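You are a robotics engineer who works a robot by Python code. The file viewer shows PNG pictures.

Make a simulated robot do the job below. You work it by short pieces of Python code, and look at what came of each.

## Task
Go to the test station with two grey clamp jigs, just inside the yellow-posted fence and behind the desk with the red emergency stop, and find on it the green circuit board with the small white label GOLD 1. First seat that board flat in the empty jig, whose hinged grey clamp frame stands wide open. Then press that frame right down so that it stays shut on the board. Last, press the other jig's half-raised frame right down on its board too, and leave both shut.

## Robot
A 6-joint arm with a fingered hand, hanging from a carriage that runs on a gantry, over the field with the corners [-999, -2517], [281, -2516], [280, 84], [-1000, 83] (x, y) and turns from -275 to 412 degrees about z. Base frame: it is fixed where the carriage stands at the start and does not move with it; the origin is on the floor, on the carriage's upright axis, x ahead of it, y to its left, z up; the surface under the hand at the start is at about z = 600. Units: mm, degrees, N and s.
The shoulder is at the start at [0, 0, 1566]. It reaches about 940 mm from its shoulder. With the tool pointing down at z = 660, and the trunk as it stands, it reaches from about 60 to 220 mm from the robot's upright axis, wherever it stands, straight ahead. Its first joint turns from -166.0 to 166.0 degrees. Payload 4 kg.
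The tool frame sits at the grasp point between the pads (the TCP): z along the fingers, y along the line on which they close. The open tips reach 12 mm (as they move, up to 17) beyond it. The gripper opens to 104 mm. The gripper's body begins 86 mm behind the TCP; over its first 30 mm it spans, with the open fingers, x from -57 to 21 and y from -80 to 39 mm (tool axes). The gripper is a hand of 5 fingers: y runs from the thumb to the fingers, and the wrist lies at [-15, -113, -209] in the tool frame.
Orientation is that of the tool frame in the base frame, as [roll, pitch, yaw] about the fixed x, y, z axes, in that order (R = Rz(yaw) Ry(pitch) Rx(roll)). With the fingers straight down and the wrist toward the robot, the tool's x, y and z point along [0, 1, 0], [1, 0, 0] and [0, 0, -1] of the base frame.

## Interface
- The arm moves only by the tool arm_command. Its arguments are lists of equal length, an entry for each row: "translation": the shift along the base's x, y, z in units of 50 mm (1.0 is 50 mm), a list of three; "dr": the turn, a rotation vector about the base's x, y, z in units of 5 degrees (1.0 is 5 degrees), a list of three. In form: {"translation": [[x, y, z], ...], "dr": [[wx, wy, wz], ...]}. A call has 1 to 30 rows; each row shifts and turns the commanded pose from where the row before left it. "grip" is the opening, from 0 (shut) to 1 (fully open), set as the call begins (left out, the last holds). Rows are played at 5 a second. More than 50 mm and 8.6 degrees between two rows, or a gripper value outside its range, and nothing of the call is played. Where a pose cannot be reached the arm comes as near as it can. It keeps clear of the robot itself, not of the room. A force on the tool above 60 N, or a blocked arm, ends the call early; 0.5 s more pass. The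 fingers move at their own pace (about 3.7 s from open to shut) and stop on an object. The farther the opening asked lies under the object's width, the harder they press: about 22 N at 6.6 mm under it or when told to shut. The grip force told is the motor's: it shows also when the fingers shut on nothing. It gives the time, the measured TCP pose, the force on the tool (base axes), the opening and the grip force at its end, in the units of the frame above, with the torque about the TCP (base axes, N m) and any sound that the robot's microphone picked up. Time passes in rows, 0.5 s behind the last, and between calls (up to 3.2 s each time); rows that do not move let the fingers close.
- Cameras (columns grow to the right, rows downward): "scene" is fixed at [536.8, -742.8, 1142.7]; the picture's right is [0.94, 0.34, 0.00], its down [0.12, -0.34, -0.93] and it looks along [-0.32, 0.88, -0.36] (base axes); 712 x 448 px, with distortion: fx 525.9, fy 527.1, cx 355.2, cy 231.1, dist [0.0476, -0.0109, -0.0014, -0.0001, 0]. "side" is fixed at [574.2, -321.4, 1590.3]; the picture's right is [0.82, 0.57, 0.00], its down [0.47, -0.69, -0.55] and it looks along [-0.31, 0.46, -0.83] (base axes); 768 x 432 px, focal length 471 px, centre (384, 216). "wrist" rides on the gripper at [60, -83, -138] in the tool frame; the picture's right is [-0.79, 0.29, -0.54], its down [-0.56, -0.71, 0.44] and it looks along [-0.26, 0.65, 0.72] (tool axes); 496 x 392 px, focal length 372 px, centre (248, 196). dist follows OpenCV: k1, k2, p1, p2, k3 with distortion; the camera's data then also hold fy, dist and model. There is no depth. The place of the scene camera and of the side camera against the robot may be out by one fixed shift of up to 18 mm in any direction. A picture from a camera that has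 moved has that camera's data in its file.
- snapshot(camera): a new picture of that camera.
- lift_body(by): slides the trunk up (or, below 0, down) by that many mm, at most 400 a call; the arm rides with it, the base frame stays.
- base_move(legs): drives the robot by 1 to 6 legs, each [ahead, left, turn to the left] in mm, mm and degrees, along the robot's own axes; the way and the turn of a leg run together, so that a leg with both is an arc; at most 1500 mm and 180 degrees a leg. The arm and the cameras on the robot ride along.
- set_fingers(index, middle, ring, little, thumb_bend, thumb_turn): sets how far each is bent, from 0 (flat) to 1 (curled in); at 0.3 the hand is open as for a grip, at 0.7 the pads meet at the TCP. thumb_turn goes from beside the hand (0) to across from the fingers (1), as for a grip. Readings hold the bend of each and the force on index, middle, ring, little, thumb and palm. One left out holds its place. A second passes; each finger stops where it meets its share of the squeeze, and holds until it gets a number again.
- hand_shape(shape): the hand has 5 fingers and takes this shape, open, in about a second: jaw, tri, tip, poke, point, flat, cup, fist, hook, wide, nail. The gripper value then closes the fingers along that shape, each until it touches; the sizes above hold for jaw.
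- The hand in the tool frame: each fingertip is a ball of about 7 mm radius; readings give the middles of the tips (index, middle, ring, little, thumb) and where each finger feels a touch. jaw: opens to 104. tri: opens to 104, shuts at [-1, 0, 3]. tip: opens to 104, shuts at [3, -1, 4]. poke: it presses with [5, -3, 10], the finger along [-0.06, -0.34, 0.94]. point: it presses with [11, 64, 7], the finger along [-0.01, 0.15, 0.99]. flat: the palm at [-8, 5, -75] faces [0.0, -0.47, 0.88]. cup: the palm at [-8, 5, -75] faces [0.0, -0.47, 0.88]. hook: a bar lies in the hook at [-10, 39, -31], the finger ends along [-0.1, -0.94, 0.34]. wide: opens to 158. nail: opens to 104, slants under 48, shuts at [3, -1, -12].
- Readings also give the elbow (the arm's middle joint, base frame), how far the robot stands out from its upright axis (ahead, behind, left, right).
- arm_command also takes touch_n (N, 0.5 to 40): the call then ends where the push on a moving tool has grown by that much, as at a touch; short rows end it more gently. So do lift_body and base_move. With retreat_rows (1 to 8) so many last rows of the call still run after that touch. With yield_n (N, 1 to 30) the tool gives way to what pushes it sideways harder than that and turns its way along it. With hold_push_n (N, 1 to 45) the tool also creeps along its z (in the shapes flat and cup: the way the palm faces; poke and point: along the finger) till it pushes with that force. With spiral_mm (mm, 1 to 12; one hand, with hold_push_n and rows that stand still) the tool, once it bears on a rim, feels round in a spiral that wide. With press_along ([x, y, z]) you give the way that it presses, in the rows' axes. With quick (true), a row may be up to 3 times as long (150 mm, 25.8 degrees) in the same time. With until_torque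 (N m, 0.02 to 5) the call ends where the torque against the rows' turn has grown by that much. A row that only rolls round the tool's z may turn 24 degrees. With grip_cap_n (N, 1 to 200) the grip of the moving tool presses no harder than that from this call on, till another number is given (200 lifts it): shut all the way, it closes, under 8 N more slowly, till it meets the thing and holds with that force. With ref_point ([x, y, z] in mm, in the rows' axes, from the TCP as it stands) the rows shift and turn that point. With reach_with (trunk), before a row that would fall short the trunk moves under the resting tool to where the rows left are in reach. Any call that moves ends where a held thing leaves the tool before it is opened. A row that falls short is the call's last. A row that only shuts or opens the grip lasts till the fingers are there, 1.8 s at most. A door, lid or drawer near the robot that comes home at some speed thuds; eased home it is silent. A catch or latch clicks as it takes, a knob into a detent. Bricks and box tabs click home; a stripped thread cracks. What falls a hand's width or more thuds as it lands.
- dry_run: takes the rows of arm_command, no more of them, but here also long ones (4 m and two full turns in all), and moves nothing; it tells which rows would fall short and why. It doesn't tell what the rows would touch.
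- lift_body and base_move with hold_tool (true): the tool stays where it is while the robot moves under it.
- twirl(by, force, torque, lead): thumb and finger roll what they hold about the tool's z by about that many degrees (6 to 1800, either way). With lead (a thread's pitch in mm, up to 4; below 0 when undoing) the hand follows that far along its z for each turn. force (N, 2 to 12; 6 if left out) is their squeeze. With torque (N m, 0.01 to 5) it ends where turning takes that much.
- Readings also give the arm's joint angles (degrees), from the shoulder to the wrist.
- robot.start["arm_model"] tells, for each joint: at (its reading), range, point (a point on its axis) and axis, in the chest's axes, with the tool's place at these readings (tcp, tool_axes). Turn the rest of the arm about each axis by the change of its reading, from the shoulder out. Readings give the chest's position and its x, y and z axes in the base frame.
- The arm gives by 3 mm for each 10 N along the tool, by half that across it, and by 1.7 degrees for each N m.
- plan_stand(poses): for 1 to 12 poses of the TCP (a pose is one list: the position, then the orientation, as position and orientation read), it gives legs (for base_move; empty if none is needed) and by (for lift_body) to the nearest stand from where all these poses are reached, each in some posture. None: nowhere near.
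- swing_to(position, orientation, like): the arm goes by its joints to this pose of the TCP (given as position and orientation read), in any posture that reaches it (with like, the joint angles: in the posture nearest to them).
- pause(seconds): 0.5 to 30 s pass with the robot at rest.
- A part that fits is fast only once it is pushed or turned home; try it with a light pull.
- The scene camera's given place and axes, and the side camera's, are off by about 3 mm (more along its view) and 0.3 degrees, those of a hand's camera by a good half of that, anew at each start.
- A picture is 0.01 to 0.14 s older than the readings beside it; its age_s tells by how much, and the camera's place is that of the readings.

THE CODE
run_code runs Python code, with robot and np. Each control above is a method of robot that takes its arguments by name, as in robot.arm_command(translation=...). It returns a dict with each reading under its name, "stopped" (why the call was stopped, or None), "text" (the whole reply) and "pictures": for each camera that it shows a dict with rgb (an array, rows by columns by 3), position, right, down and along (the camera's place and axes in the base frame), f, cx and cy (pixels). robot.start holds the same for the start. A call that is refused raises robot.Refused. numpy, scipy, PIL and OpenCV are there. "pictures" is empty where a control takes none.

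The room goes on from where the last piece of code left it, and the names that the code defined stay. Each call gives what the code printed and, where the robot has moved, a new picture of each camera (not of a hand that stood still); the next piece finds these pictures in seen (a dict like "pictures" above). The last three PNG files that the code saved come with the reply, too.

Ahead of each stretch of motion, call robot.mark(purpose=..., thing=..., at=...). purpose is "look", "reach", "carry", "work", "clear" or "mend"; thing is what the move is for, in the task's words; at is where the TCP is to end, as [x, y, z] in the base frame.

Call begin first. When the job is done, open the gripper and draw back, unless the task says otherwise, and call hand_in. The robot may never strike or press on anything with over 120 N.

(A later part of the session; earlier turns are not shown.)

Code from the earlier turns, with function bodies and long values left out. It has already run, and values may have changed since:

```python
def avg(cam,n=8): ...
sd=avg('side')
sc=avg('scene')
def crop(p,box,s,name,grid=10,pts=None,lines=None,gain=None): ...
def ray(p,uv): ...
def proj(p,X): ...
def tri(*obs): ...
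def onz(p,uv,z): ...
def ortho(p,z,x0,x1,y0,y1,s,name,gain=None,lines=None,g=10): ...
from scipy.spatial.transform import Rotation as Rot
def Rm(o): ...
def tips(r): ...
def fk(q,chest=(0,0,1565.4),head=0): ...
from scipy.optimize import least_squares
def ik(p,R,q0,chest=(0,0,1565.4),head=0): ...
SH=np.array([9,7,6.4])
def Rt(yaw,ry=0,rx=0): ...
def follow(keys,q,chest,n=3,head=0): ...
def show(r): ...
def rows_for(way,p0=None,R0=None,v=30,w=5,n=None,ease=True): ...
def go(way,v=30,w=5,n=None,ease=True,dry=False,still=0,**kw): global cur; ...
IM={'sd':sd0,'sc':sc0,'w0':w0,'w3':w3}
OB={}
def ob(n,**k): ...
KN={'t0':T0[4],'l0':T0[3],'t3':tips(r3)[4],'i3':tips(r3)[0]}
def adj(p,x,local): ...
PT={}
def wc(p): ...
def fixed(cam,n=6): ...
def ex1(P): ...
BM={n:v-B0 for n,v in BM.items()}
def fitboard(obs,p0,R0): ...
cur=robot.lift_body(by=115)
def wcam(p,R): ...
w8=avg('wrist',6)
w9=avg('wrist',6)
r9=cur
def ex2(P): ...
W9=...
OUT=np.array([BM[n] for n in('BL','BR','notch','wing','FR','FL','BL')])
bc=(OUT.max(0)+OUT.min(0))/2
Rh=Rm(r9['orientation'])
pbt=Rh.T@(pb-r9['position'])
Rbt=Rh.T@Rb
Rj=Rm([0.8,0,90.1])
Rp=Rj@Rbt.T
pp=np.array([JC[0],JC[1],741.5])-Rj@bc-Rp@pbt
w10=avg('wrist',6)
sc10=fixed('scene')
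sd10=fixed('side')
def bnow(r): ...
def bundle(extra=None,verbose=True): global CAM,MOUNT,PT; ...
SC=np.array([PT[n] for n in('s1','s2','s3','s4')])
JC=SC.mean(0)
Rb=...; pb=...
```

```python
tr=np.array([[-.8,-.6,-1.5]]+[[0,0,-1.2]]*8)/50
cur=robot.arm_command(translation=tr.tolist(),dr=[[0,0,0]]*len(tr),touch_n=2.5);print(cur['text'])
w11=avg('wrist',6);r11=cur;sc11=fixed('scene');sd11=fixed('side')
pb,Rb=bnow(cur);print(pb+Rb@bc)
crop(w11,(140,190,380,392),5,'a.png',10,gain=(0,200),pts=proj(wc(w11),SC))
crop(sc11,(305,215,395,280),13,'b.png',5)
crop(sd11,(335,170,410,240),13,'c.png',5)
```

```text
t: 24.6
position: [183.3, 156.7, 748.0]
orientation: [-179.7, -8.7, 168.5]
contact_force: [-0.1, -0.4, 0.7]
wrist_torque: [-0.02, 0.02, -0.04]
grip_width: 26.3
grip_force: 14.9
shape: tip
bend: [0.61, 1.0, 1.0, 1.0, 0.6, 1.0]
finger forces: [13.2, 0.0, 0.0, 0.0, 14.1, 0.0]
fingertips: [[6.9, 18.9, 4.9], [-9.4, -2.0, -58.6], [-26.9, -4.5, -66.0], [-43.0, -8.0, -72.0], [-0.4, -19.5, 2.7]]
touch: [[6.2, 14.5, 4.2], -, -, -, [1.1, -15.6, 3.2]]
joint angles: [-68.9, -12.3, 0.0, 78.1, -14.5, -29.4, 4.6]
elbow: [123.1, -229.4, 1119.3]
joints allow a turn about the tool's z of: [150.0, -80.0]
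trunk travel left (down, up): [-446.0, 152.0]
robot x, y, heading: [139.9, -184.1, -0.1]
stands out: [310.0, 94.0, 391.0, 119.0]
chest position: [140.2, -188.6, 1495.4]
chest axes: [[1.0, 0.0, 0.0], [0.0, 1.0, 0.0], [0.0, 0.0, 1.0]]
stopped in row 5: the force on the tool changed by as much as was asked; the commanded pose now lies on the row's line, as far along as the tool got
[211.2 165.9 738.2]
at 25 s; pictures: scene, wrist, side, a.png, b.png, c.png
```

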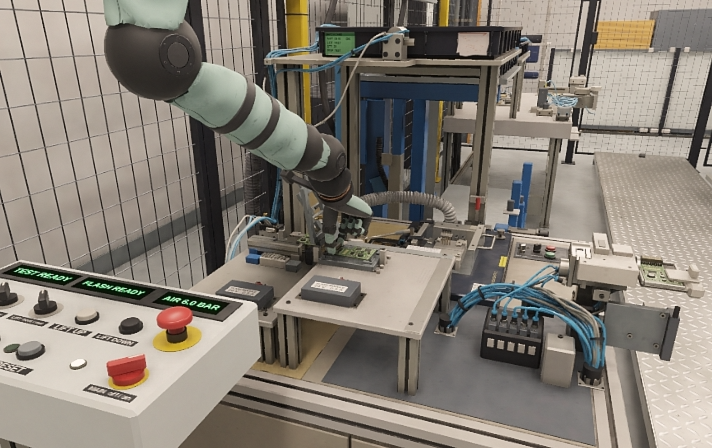

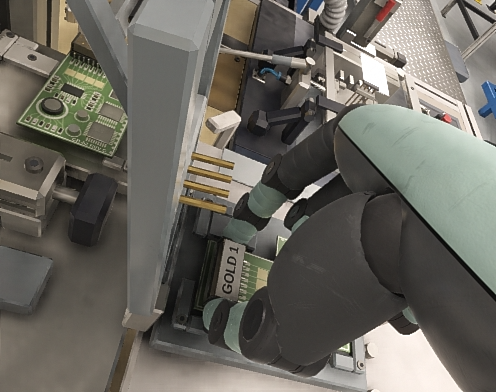

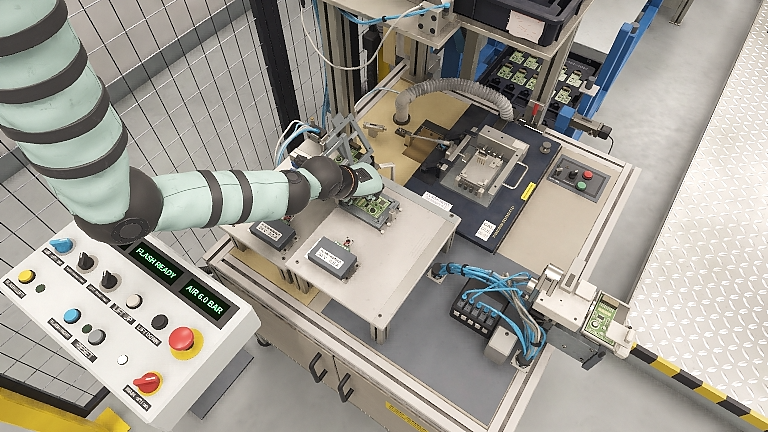

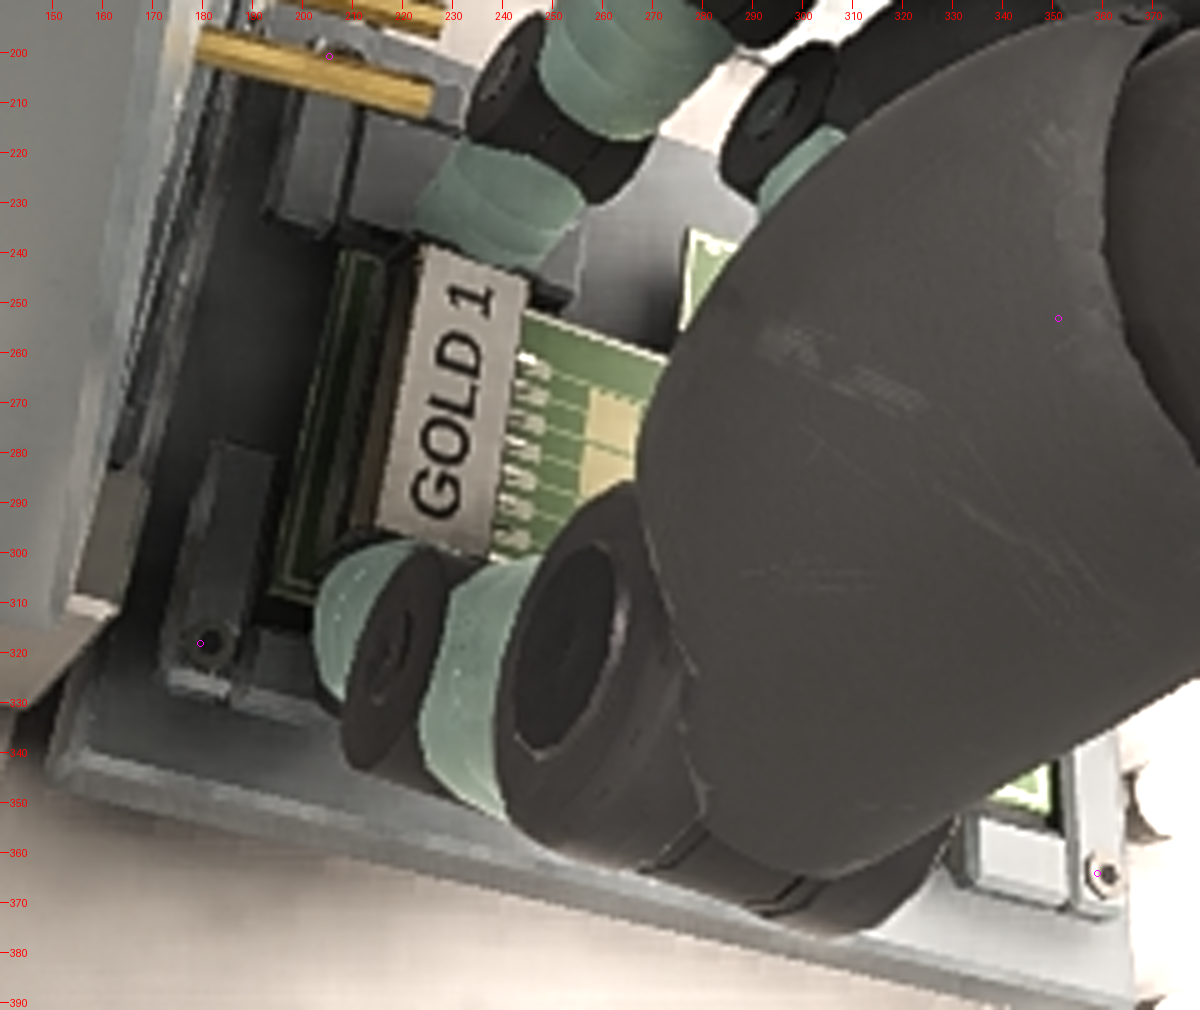

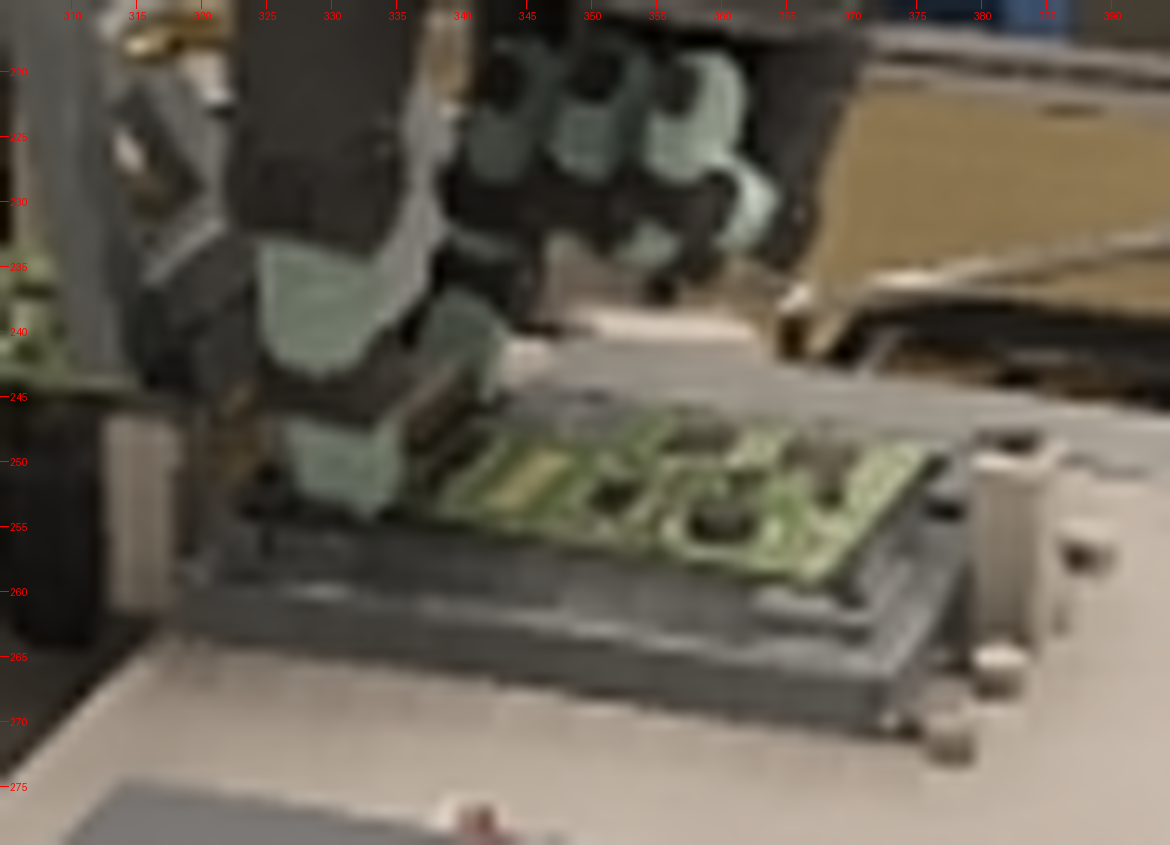

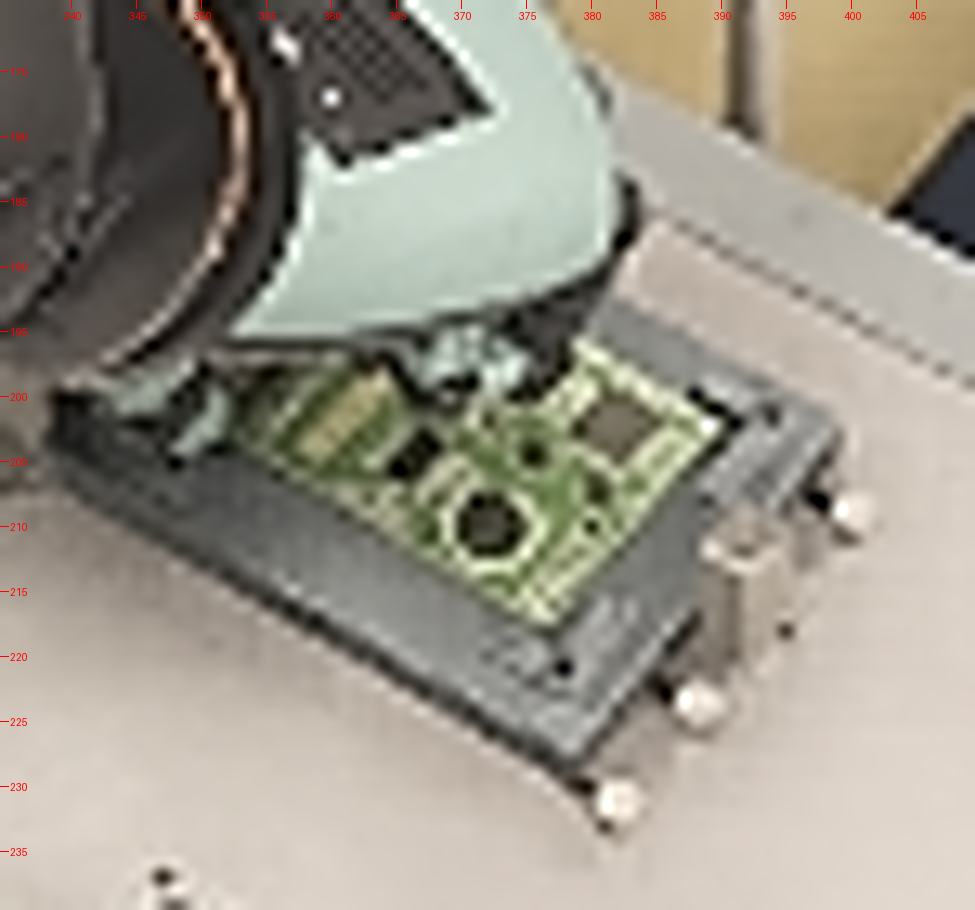

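```python
IM['w11']=w11
ob('s1',w11=(181.5,318.1));ob('s4',w11=(360.7,364.3));ob('pin',w11=(225.7,210.3))
bundle(ex2,False)
SC=np.array([PT[n] for n in('s1','s2','s3','s4')]);JC=SC.mean(0)
pb,Rb=fitboard([(CAM['w11'],W9,1),(CAM['sc'],dict(FL=(367.2,259.8),FR=(376.3,248.8)),1),(CAM['sd'],dict(FL=(376.3,218.2),FR=(390.5,202),chip=(366.4,204.3)),1)],np.array([170,140,738.]),Rm([0,0,90]))
print(JC,pb+Rb@bc);print(pb+OUT@Rb.T);print(tips(cur)[[0,4]])
ortho(CAM['w8'],JC[2]-1.2,140,290,110,220,8,'c.png',gain=(0,200),lines=[pb+OUT@Rb.T]);
ortho(CAM['w11'],JC[2]-1.2,150,215,120,205,12,'b.png',gain=(0,110));
```

```text
board [168.6 140.  739.3] [ 0.9 -0.  89.6] rms 0.44
[211.4 166.2 738.1] [210.9 165.9 738.6]
[[168.4 139.7 739.3]
 [168.6 175.4 739.3]
 [206.9 175.  738.7]
 [206.1 192.2 738.7]
 [253.  192.  737.9]
 [253.2 139.2 737.9]
 [168.4 139.7 739.3]]
[[179.6 176.7 744.1]
 [179.4 137.6 745.4]]
at 25 s; pictures: c.png, b.png
```

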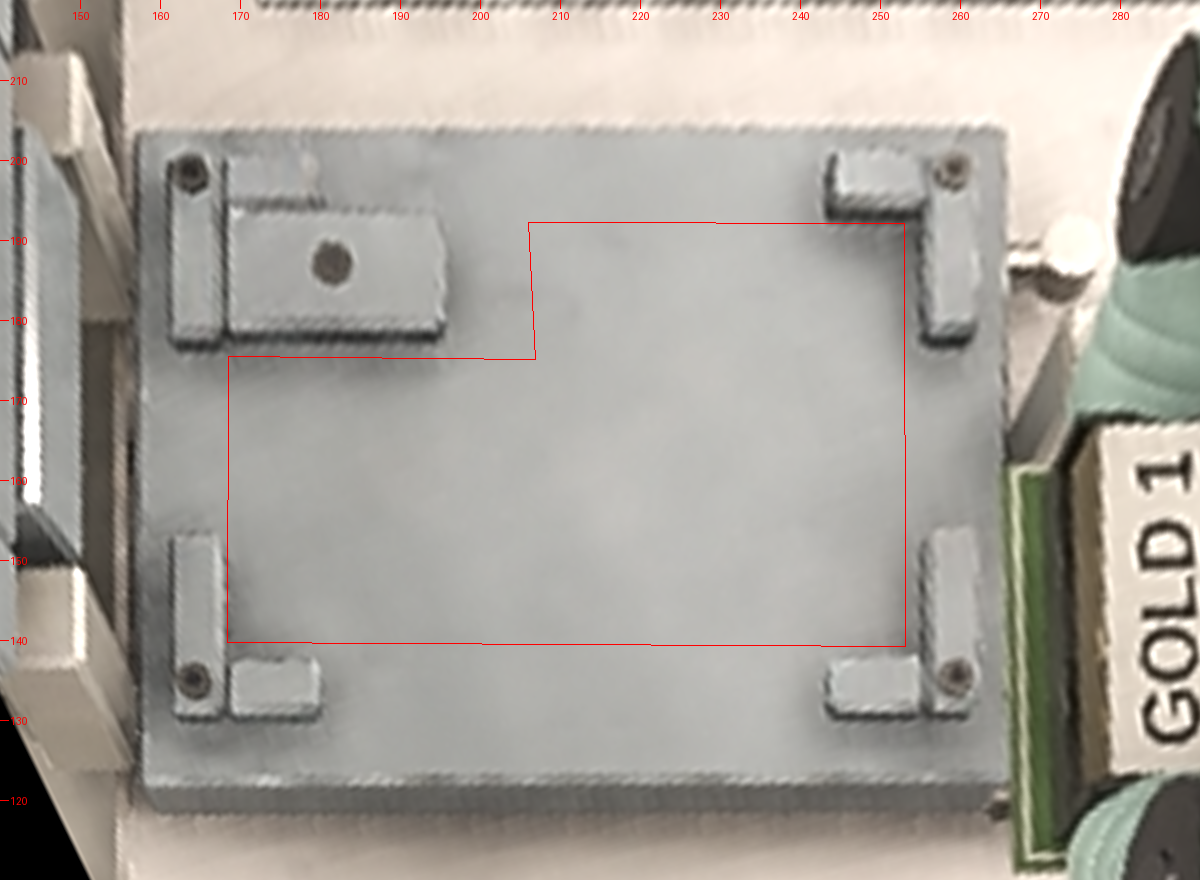

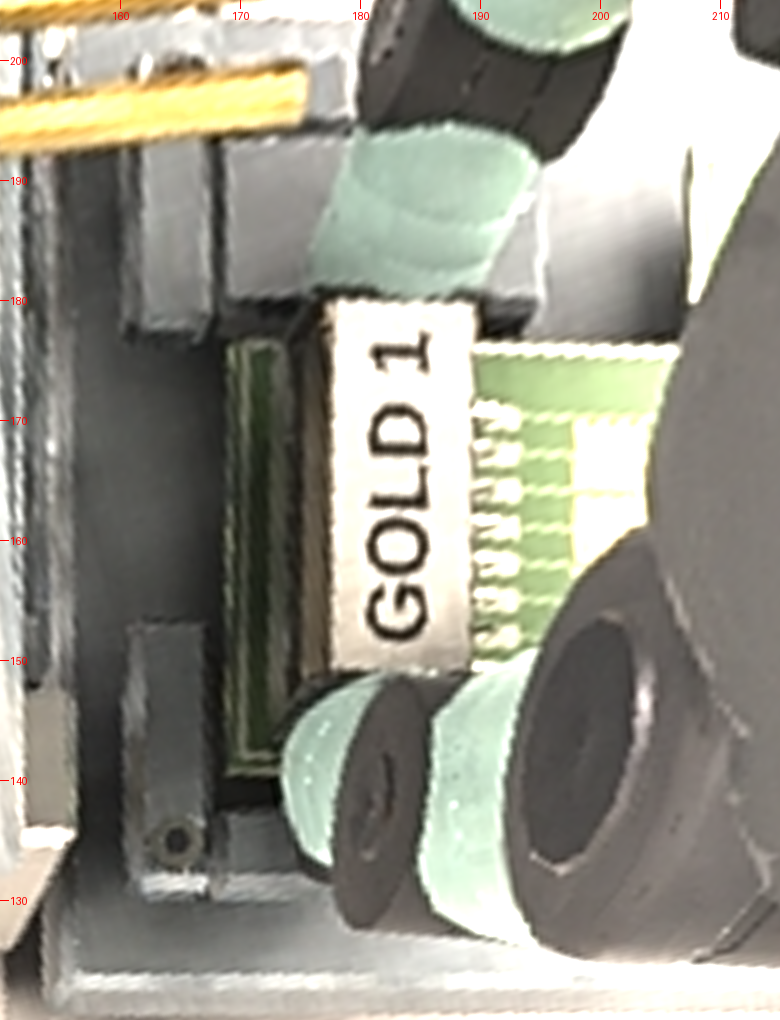

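```python
ref=tips(cur)[[0,4]].mean(0)-np.array(cur['position'])
cur=robot.arm_command(translation=[[.3/50,.05/50,0]]*3,dr=[[0,.2,0]]*3,ref_point=ref.tolist(),touch_n=6);show(cur)
robot.mark(purpose='clear',thing='green circuit board labelled GOLD 1',at=cur['position'])
cur=robot.arm_command(translation=[[0,0,0]]*4,dr=[[0,0,0]]*4,grip=0.40);print(cur['text'])
w12=avg('wrist',6);r12=cur;sc12=fixed('scene');sd12=fixed('side')
crop(w12,(140,190,380,392),5,'a.png',10,gain=(0,200),pts=proj(wc(w12),SC))
crop(sc12,(305,215,395,280),13,'b.png',5)
crop(sd12,(335,170,410,240),13,'c.png',5)
```

```text
{'stopped': None, 't': 25.8, 'position': [184.3, 157.3, 748.6], 'orientation': [-178.9, -11.2, 168.6], 'contact_force': [0.5, -0.7, 0.3], 'wrist_torque': [0.03, 0.03, 0.01], 'grip_width': 25.9, 'grip_force': 14.9, 'bend': [0.61, 1.0, 1.0, 1.0, 0.6, 1.0], 'finger forces': [13.0, 0.0, 0.0, 0.0, 13.0, 0.0], 'fingertips': [[6.9, 18.9, 4.9], [-9.4, -2.0, -58.6], [-26.9, -4.5, -66.0], [-43.0, -8.0, -72.0], [-1.4, -20.0, 2.5]], 'touch': [[5.5, 15.5, 3.7], None, None, None, [0.0, -15.4, 2.6]], 'joint angles': [-64.8, -11.3, 0.0, 76.9, -19.9, -30.3, 5.3], "joints allow a turn about the tool's z of": [150.0, -70.0], 'robot x, y, heading': [139.9, -184.1, -0.1], 'chest position': [140.1, -188.6, 1495.5]}
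t: 27.6
position: [184.3, 157.3, 748.7]
orientation: [-178.8, -11.2, 168.6]
contact_force: [0.0, 0.6, 0.1]
mean force: [-0.05, -0.25, -0.01]
wrist_torque: [0.01, -0.03, -0.03]
grip_width: 43.0
grip_force: 0.0
shape: tip
bend: [0.54, 0.93, 0.95, 0.96, 0.53, 1.0]
finger forces: [0.2, 0.0, 0.0, 0.1, 0.0, 0.1]
fingertips: [[8.3, 26.9, 4.8], [-10.7, -3.7, -46.7], [-25.7, -7.0, -56.0], [-42.0, -10.2, -62.4], [0.0, -29.2, 2.6]]
joint angles: [-64.8, -11.3, 0.0, 76.9, -19.8, -30.3, 5.3]
elbow: [123.6, -221.0, 1116.5]
joints allow a turn about the tool's z of: [150.0, -70.0]
trunk travel left (down, up): [-446.0, 152.0]
robot x, y, heading: [139.9, -184.1, -0.1]
stands out: [310.0, 94.0, 397.0, 113.0]
chest position: [140.2, -188.6, 1495.5]
chest axes: [[1.0, 0.0, 0.0], [0.0, 1.0, 0.0], [0.0, 0.0, 1.0]]
at 28 s; pictures: scene, wrist, side, a.png, b.png, c.png
```

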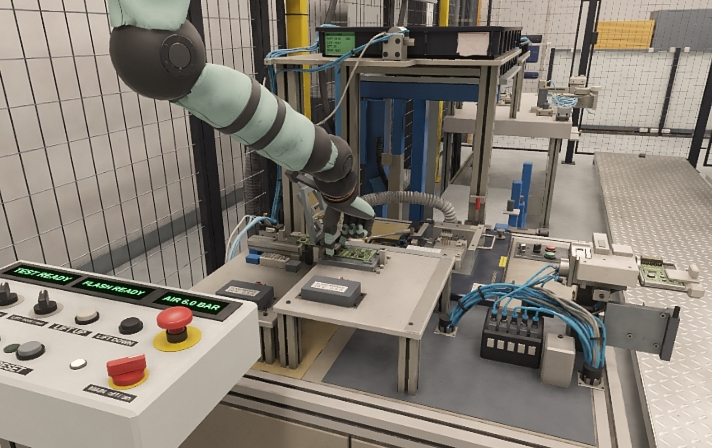

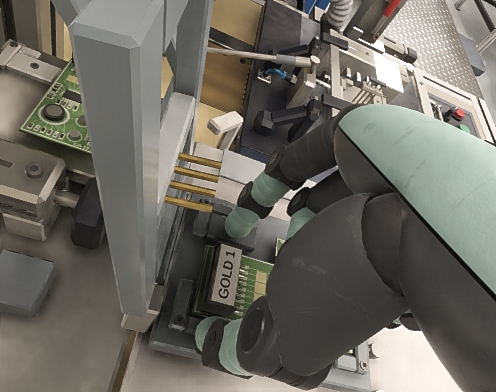

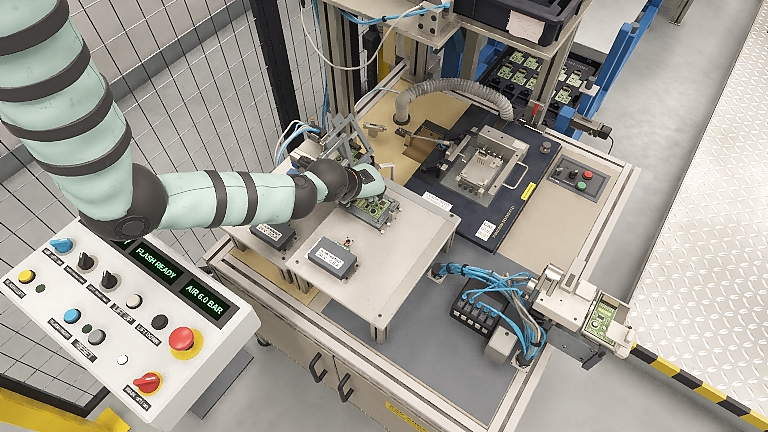

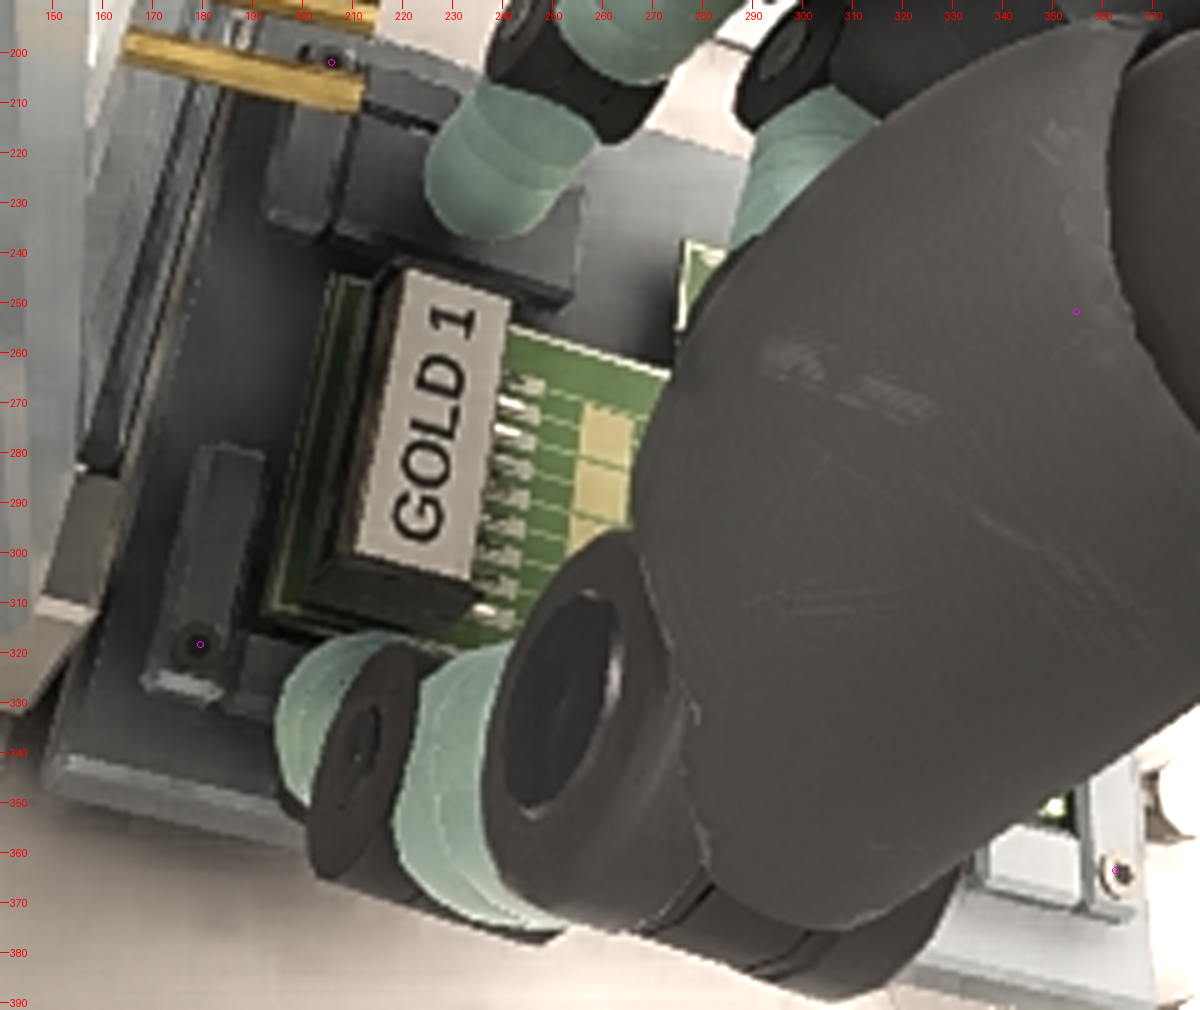

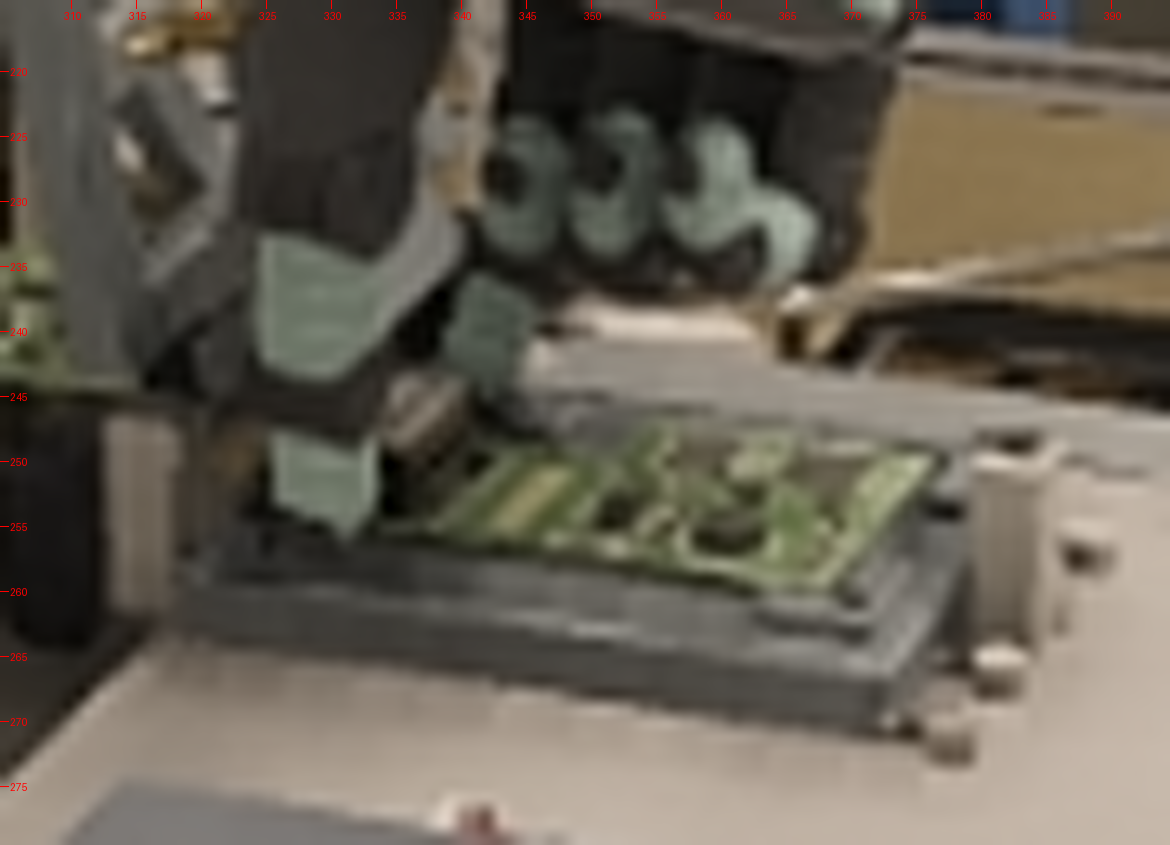

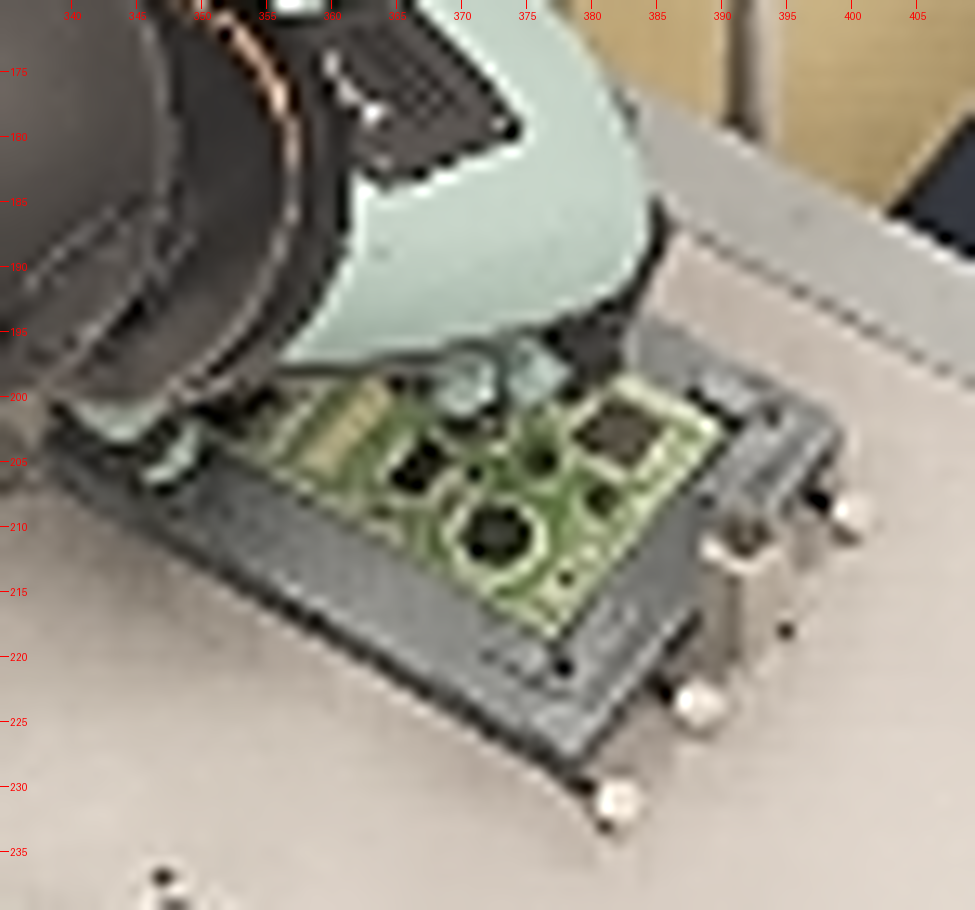

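```python
IM['w12']=w12
ob('s1',w12=(178.9,318.5));ob('s4',w12=(363.7,364.3));ob('pin',w12=(212.1,208.9));ob('s2',w12=(205.5,200.9))
bundle(ex2,False)
SC=np.array([PT[n] for n in('s1','s2','s3','s4')]);JC=SC.mean(0)
W12=dict(BR=(205.5,243.9),BL=(191.7,312.1),wing=(275.9,237.1),La=(221.1,243.3),Lb=(241.9,249.7),Lc=(233.5,305.1),Ld=(210.9,299.3))
pb,Rb=fitboard([(CAM['w12'],W12,1),(CAM['sc'],dict(FL=(367.6,260.7),FR=(376.8,249.4)),1),(CAM['sd'],dict(FL=(376.8,219),FR=(391,202.6),chip=(366.7,205.2)),1)],np.array([170,140,738.]),Rm([0,0,90]))
print(JC,pb+Rb@bc);print(pb+OUT@Rb.T)
crop(w10,(0,0,250,260),4.5,'a.png',10,gain=(0,220))
crop(w11,(0,0,250,260),4.5,'b.png',10,gain=(0,220))
crop(w8,(0,0,130,240),5,'c.png',10,gain=(0,220))
```

```text
board [169.7 139.  736.9] [-0.2  0.8 89.8] rms 0.49
[211.4 166.1 738.3] [212.  165.  736.6]
[[169.5 138.8 736.9]
 [169.6 174.5 736.4]
 [207.9 174.1 736.5]
 [207.  191.3 736.3]
 [254.  191.2 736.4]
 [254.2 138.4 737.2]
 [169.5 138.8 736.9]]
at 28 s; pictures: a.png, b.png, c.png
```

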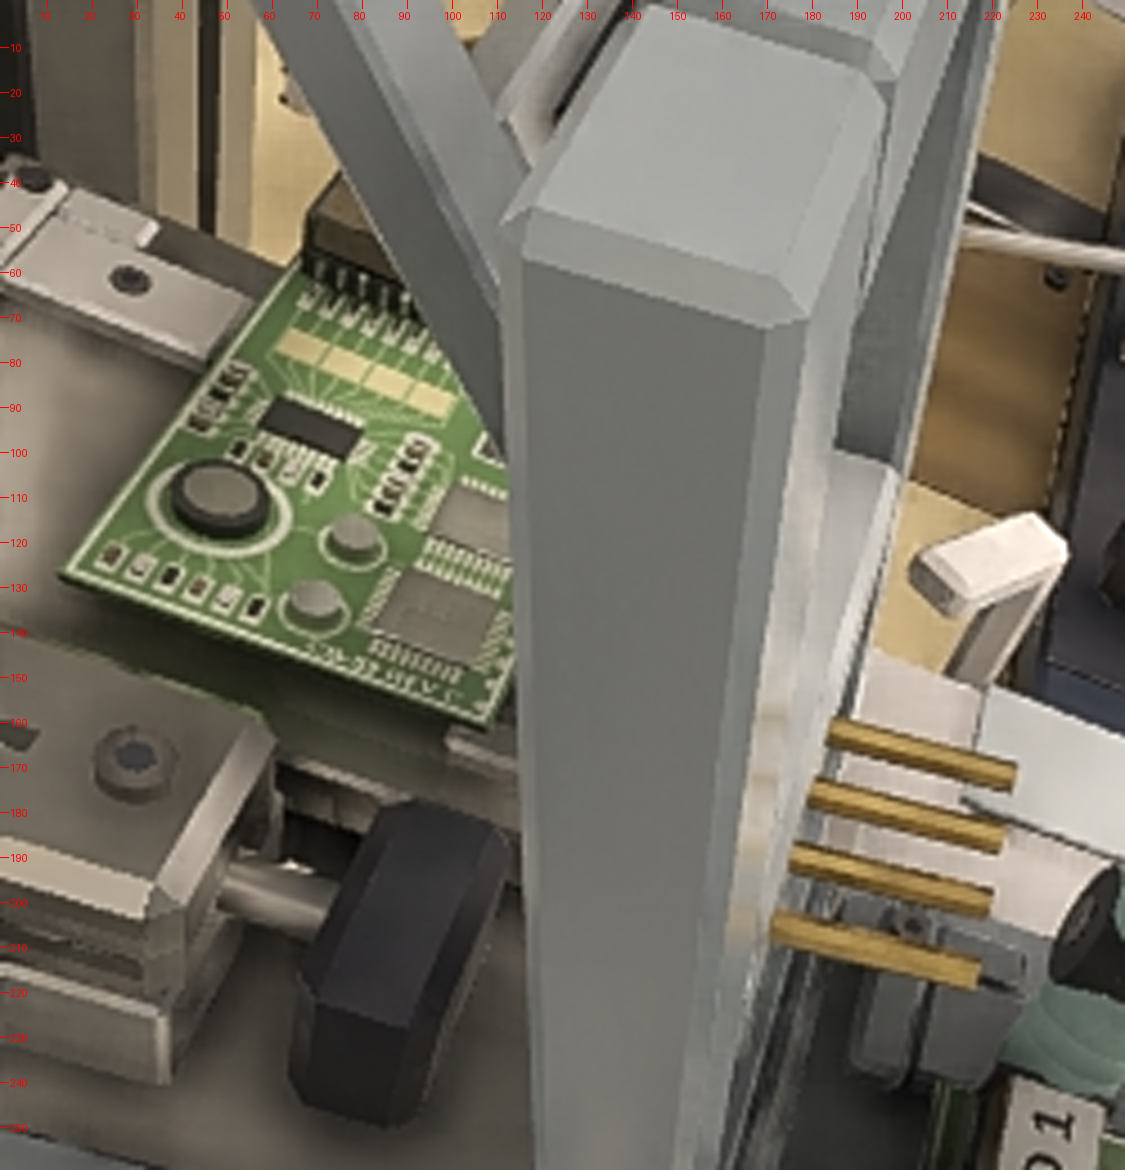

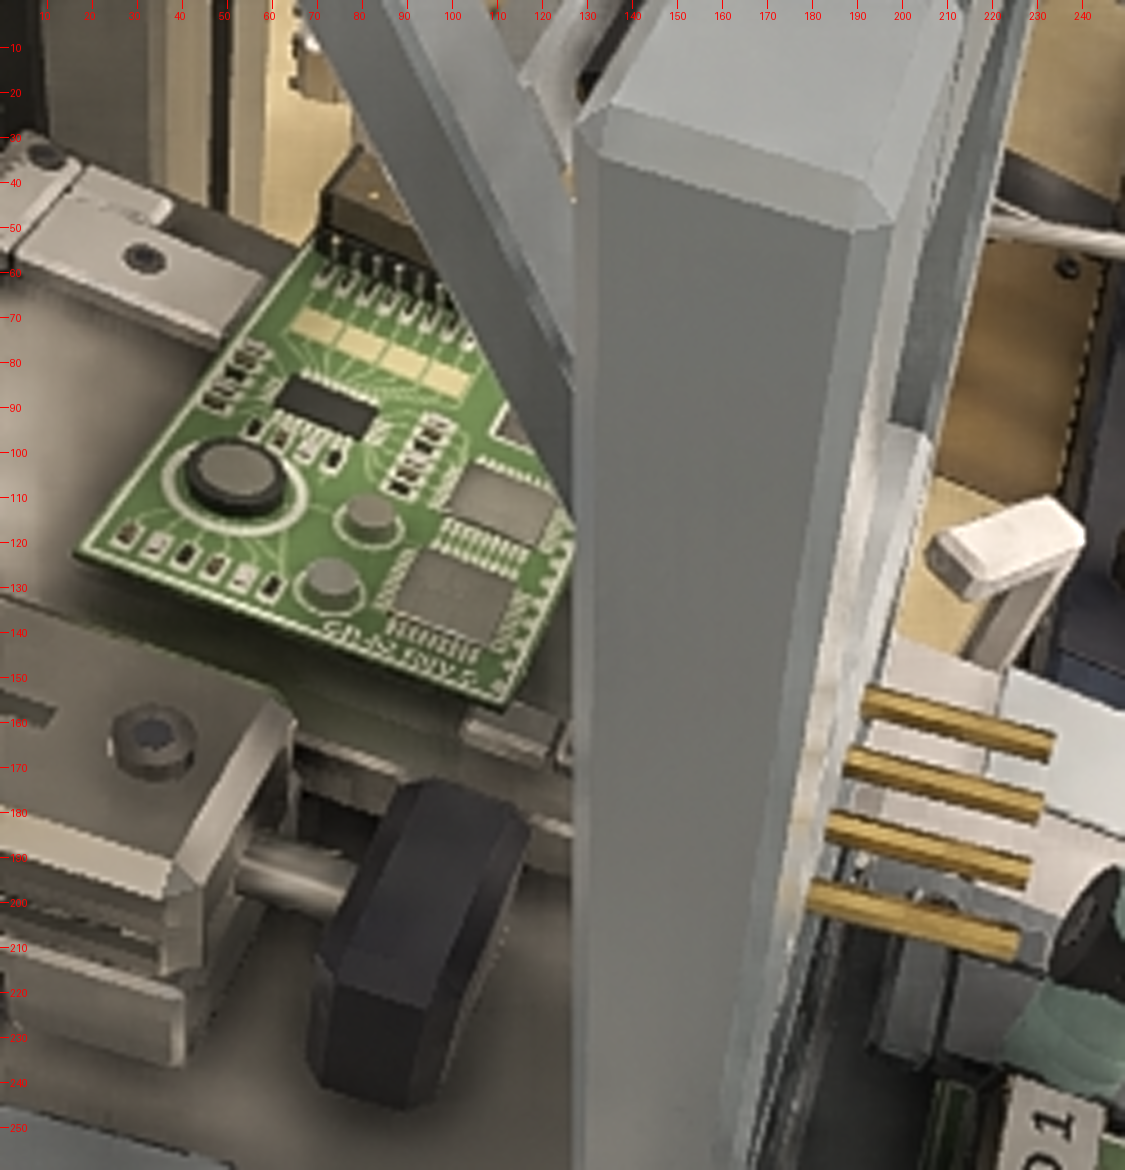

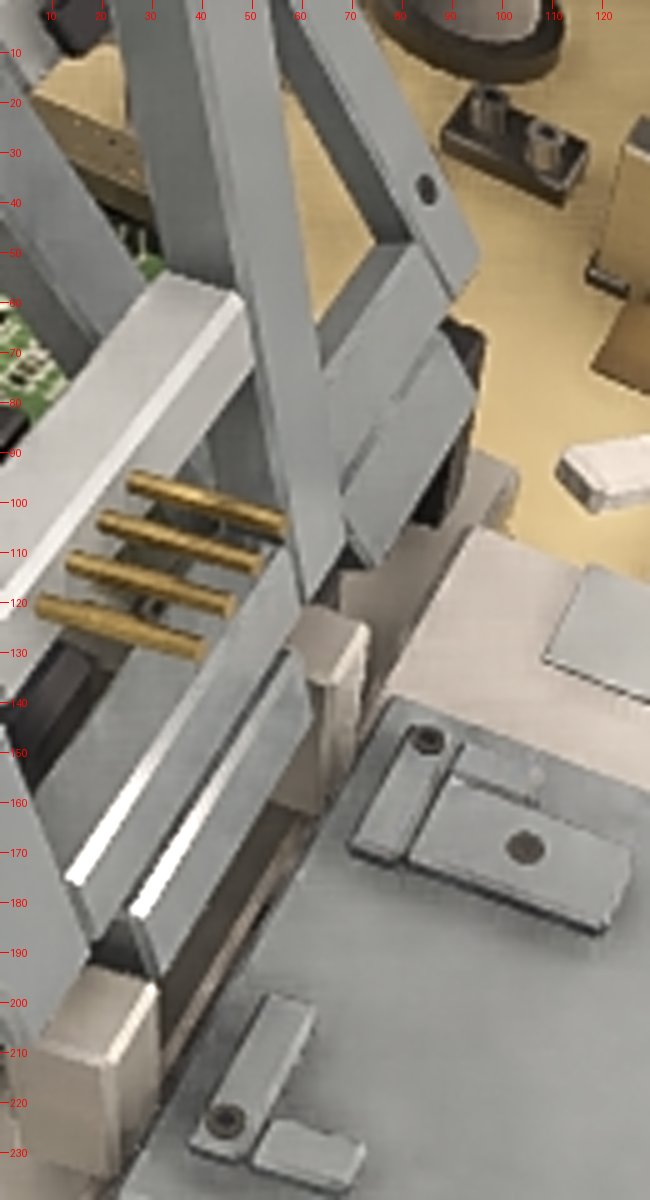

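```python
C=CAM
print('A',tri((C['w9'],(125.7,127.5)),(C['w10'],(115.5,56.8)),(C['w11'],(132.2,33.5)),(C['w12'],(72,36))))
print('B',tri((C['w9'],(172.8,139)),(C['w10'],(169.7,71.9)),(C['w11'],(188.4,51)),(C['w12'],(132,48))))
def ony(p,uv,y):
    o,d=ray(p,uv);return o+d*(y-o[1])/d[1]
print('rail foot',[ony(C['w9'],uv,126.2) for uv in [(125,322),(143,327)]])
print('hinge blk',[ony(C['w8'],uv,131) for uv in [(22,211.5),(22,235),(4,210)]])
for y in (152,):
    print('tab1 w9',[ony(C['w9'],uv,y) for uv in [(164.5,19),(169,26),(187,31),(194,27)]])
    print('tab1 sd',[ony(C['sd'],uv,y) for uv in [(325,143.5),(326.5,148.5)]],'sc',[ony(C['sc'],uv,y) for uv in [(297.3,182.5),(299.5,187)]])
print('tab1 far',ony(C['sd'],(335,133.5),180),ony(C['sc'],(304,178.5),180))
X,e=tri((C['sd'],(369.1,147.7)),(C['w8'],(85,37.3)),(C['sc'],(336,220)));print('scr2 low',X,e)
U=ony(C['sd'],(352.7,119.8),X[1]);print('scr2 up',U,np.degrees(np.arctan2(U[2]-X[2],X[0]-U[0])))
print('near up',onz(C['w9'],(81,2),U[2]))
print('fr2 far corners',[ony(C['sd'],uv,X[1]+5) for uv in [(350.5,112.7),(373.3,151)]],ony(C['w8'],(95.5,51),X[1]+5))
print('tab2',[ony(C['sd'],uv,y) for uv,y in [((331.3,120.5),X[1]-49),((338.7,112),X[1]-21),((335.3,127.3),X[1]-49),((343.3,119),X[1]-21)]])
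print('tab2 sc',[ony(C['sc'],uv,y) for uv,y in [((297.3,182.5),X[1]-49),((304,178.5),X[1]-21)]],'as tab1',[ony(C['sc'],uv,y) for uv,y in [((304,175),152),((311,171.5),180)]])
print('board2',tri((C['w9'],(17.5,137.5)),(C['sd'],(330,162)),(C['sc'],(296.7,240))),tri((C['w9'],(52,118)),(C['sd'],(338,158.3)),(C['sc'],(303,237.5))))
print('filler2',tri((C['w9'],(31.5,71.5)),(C['sc'],(298.6,233.7))),'post2',tri((C['sd'],(321.5,142.5)),(C['sc'],(281,230))))
ortho(C['w9'],718,-20,160,160,330,6,'a.png',gain=(0,200));
crop(sc,(240,200,345,275),11,'b.png',5,gain=(0,200))
crop(sd,(280,105,390,205),10,'c.png',5)
```

```text
A (array([121.5, 124.8, 867.4]), array([0.2, 0.2, 0.3, 0.3]))
B (array([128.6, 125.5, 868.3]), array([0.1, 0.3, 0.2, 0. ]))
rail foot [array([140.2, 126.2, 756.1]), array([147.7, 126.2, 755.1])]
hinge blk [array([153.5, 131. , 751.8]), array([152.8, 131. , 719.8]), array([143.9, 131. , 746.5])]
tab1 w9 [array([120.2, 152. , 869.5]), array([121.4, 152. , 868.6]), array([124.8, 152. , 869.3]), array([125.8, 152. , 870.8])]
tab1 sd [array([117.8, 152. , 881.9]), array([119.9, 152. , 868.1])] sc [array([104.1, 152. , 871.9]), array([108.4, 152. , 863.4])]
tab1 far [122.6 180.  889.6] [105.3 180.  872.8]
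scr2 low [129.  285.3 753.3] [0.2 0.4 0.4]
scr2 up [ 84.7 285.3 820.1] 56.449543094677914
near up [ 85.8 214.1 820.1]
fr2 far corners [array([ 75.6, 290.3, 833.2]), array([137.3, 290.3, 742. ])] [136.5 290.3 740.9]
tab2 [array([ 63.9, 236.3, 846.5]), array([ 63.3, 264.3, 849.4]), array([ 73.4, 236.3, 830.8]), array([ 74.9, 264.3, 834.3])]
tab2 sc [array([ 62.4, 236.3, 845.6]), array([ 64.9, 264.3, 847.3])] as tab1 [array([119. , 152. , 888.1]), array([120.9, 180. , 888.3])]
board2 (array([ 61.8, 216.3, 722.5]), array([2.6, 0.5, 3.1])) (array([ 69.2, 237.4, 721.2]), array([0.8, 0.2, 0.9]))
filler2 (array([ 41.8, 273.1, 713.5]), array([0.2, 0.2])) post2 (array([  8.5, 251.2, 726.4]), array([0.9, 0.9]))
at 28 s; pictures: a.png, b.png, c.png
```

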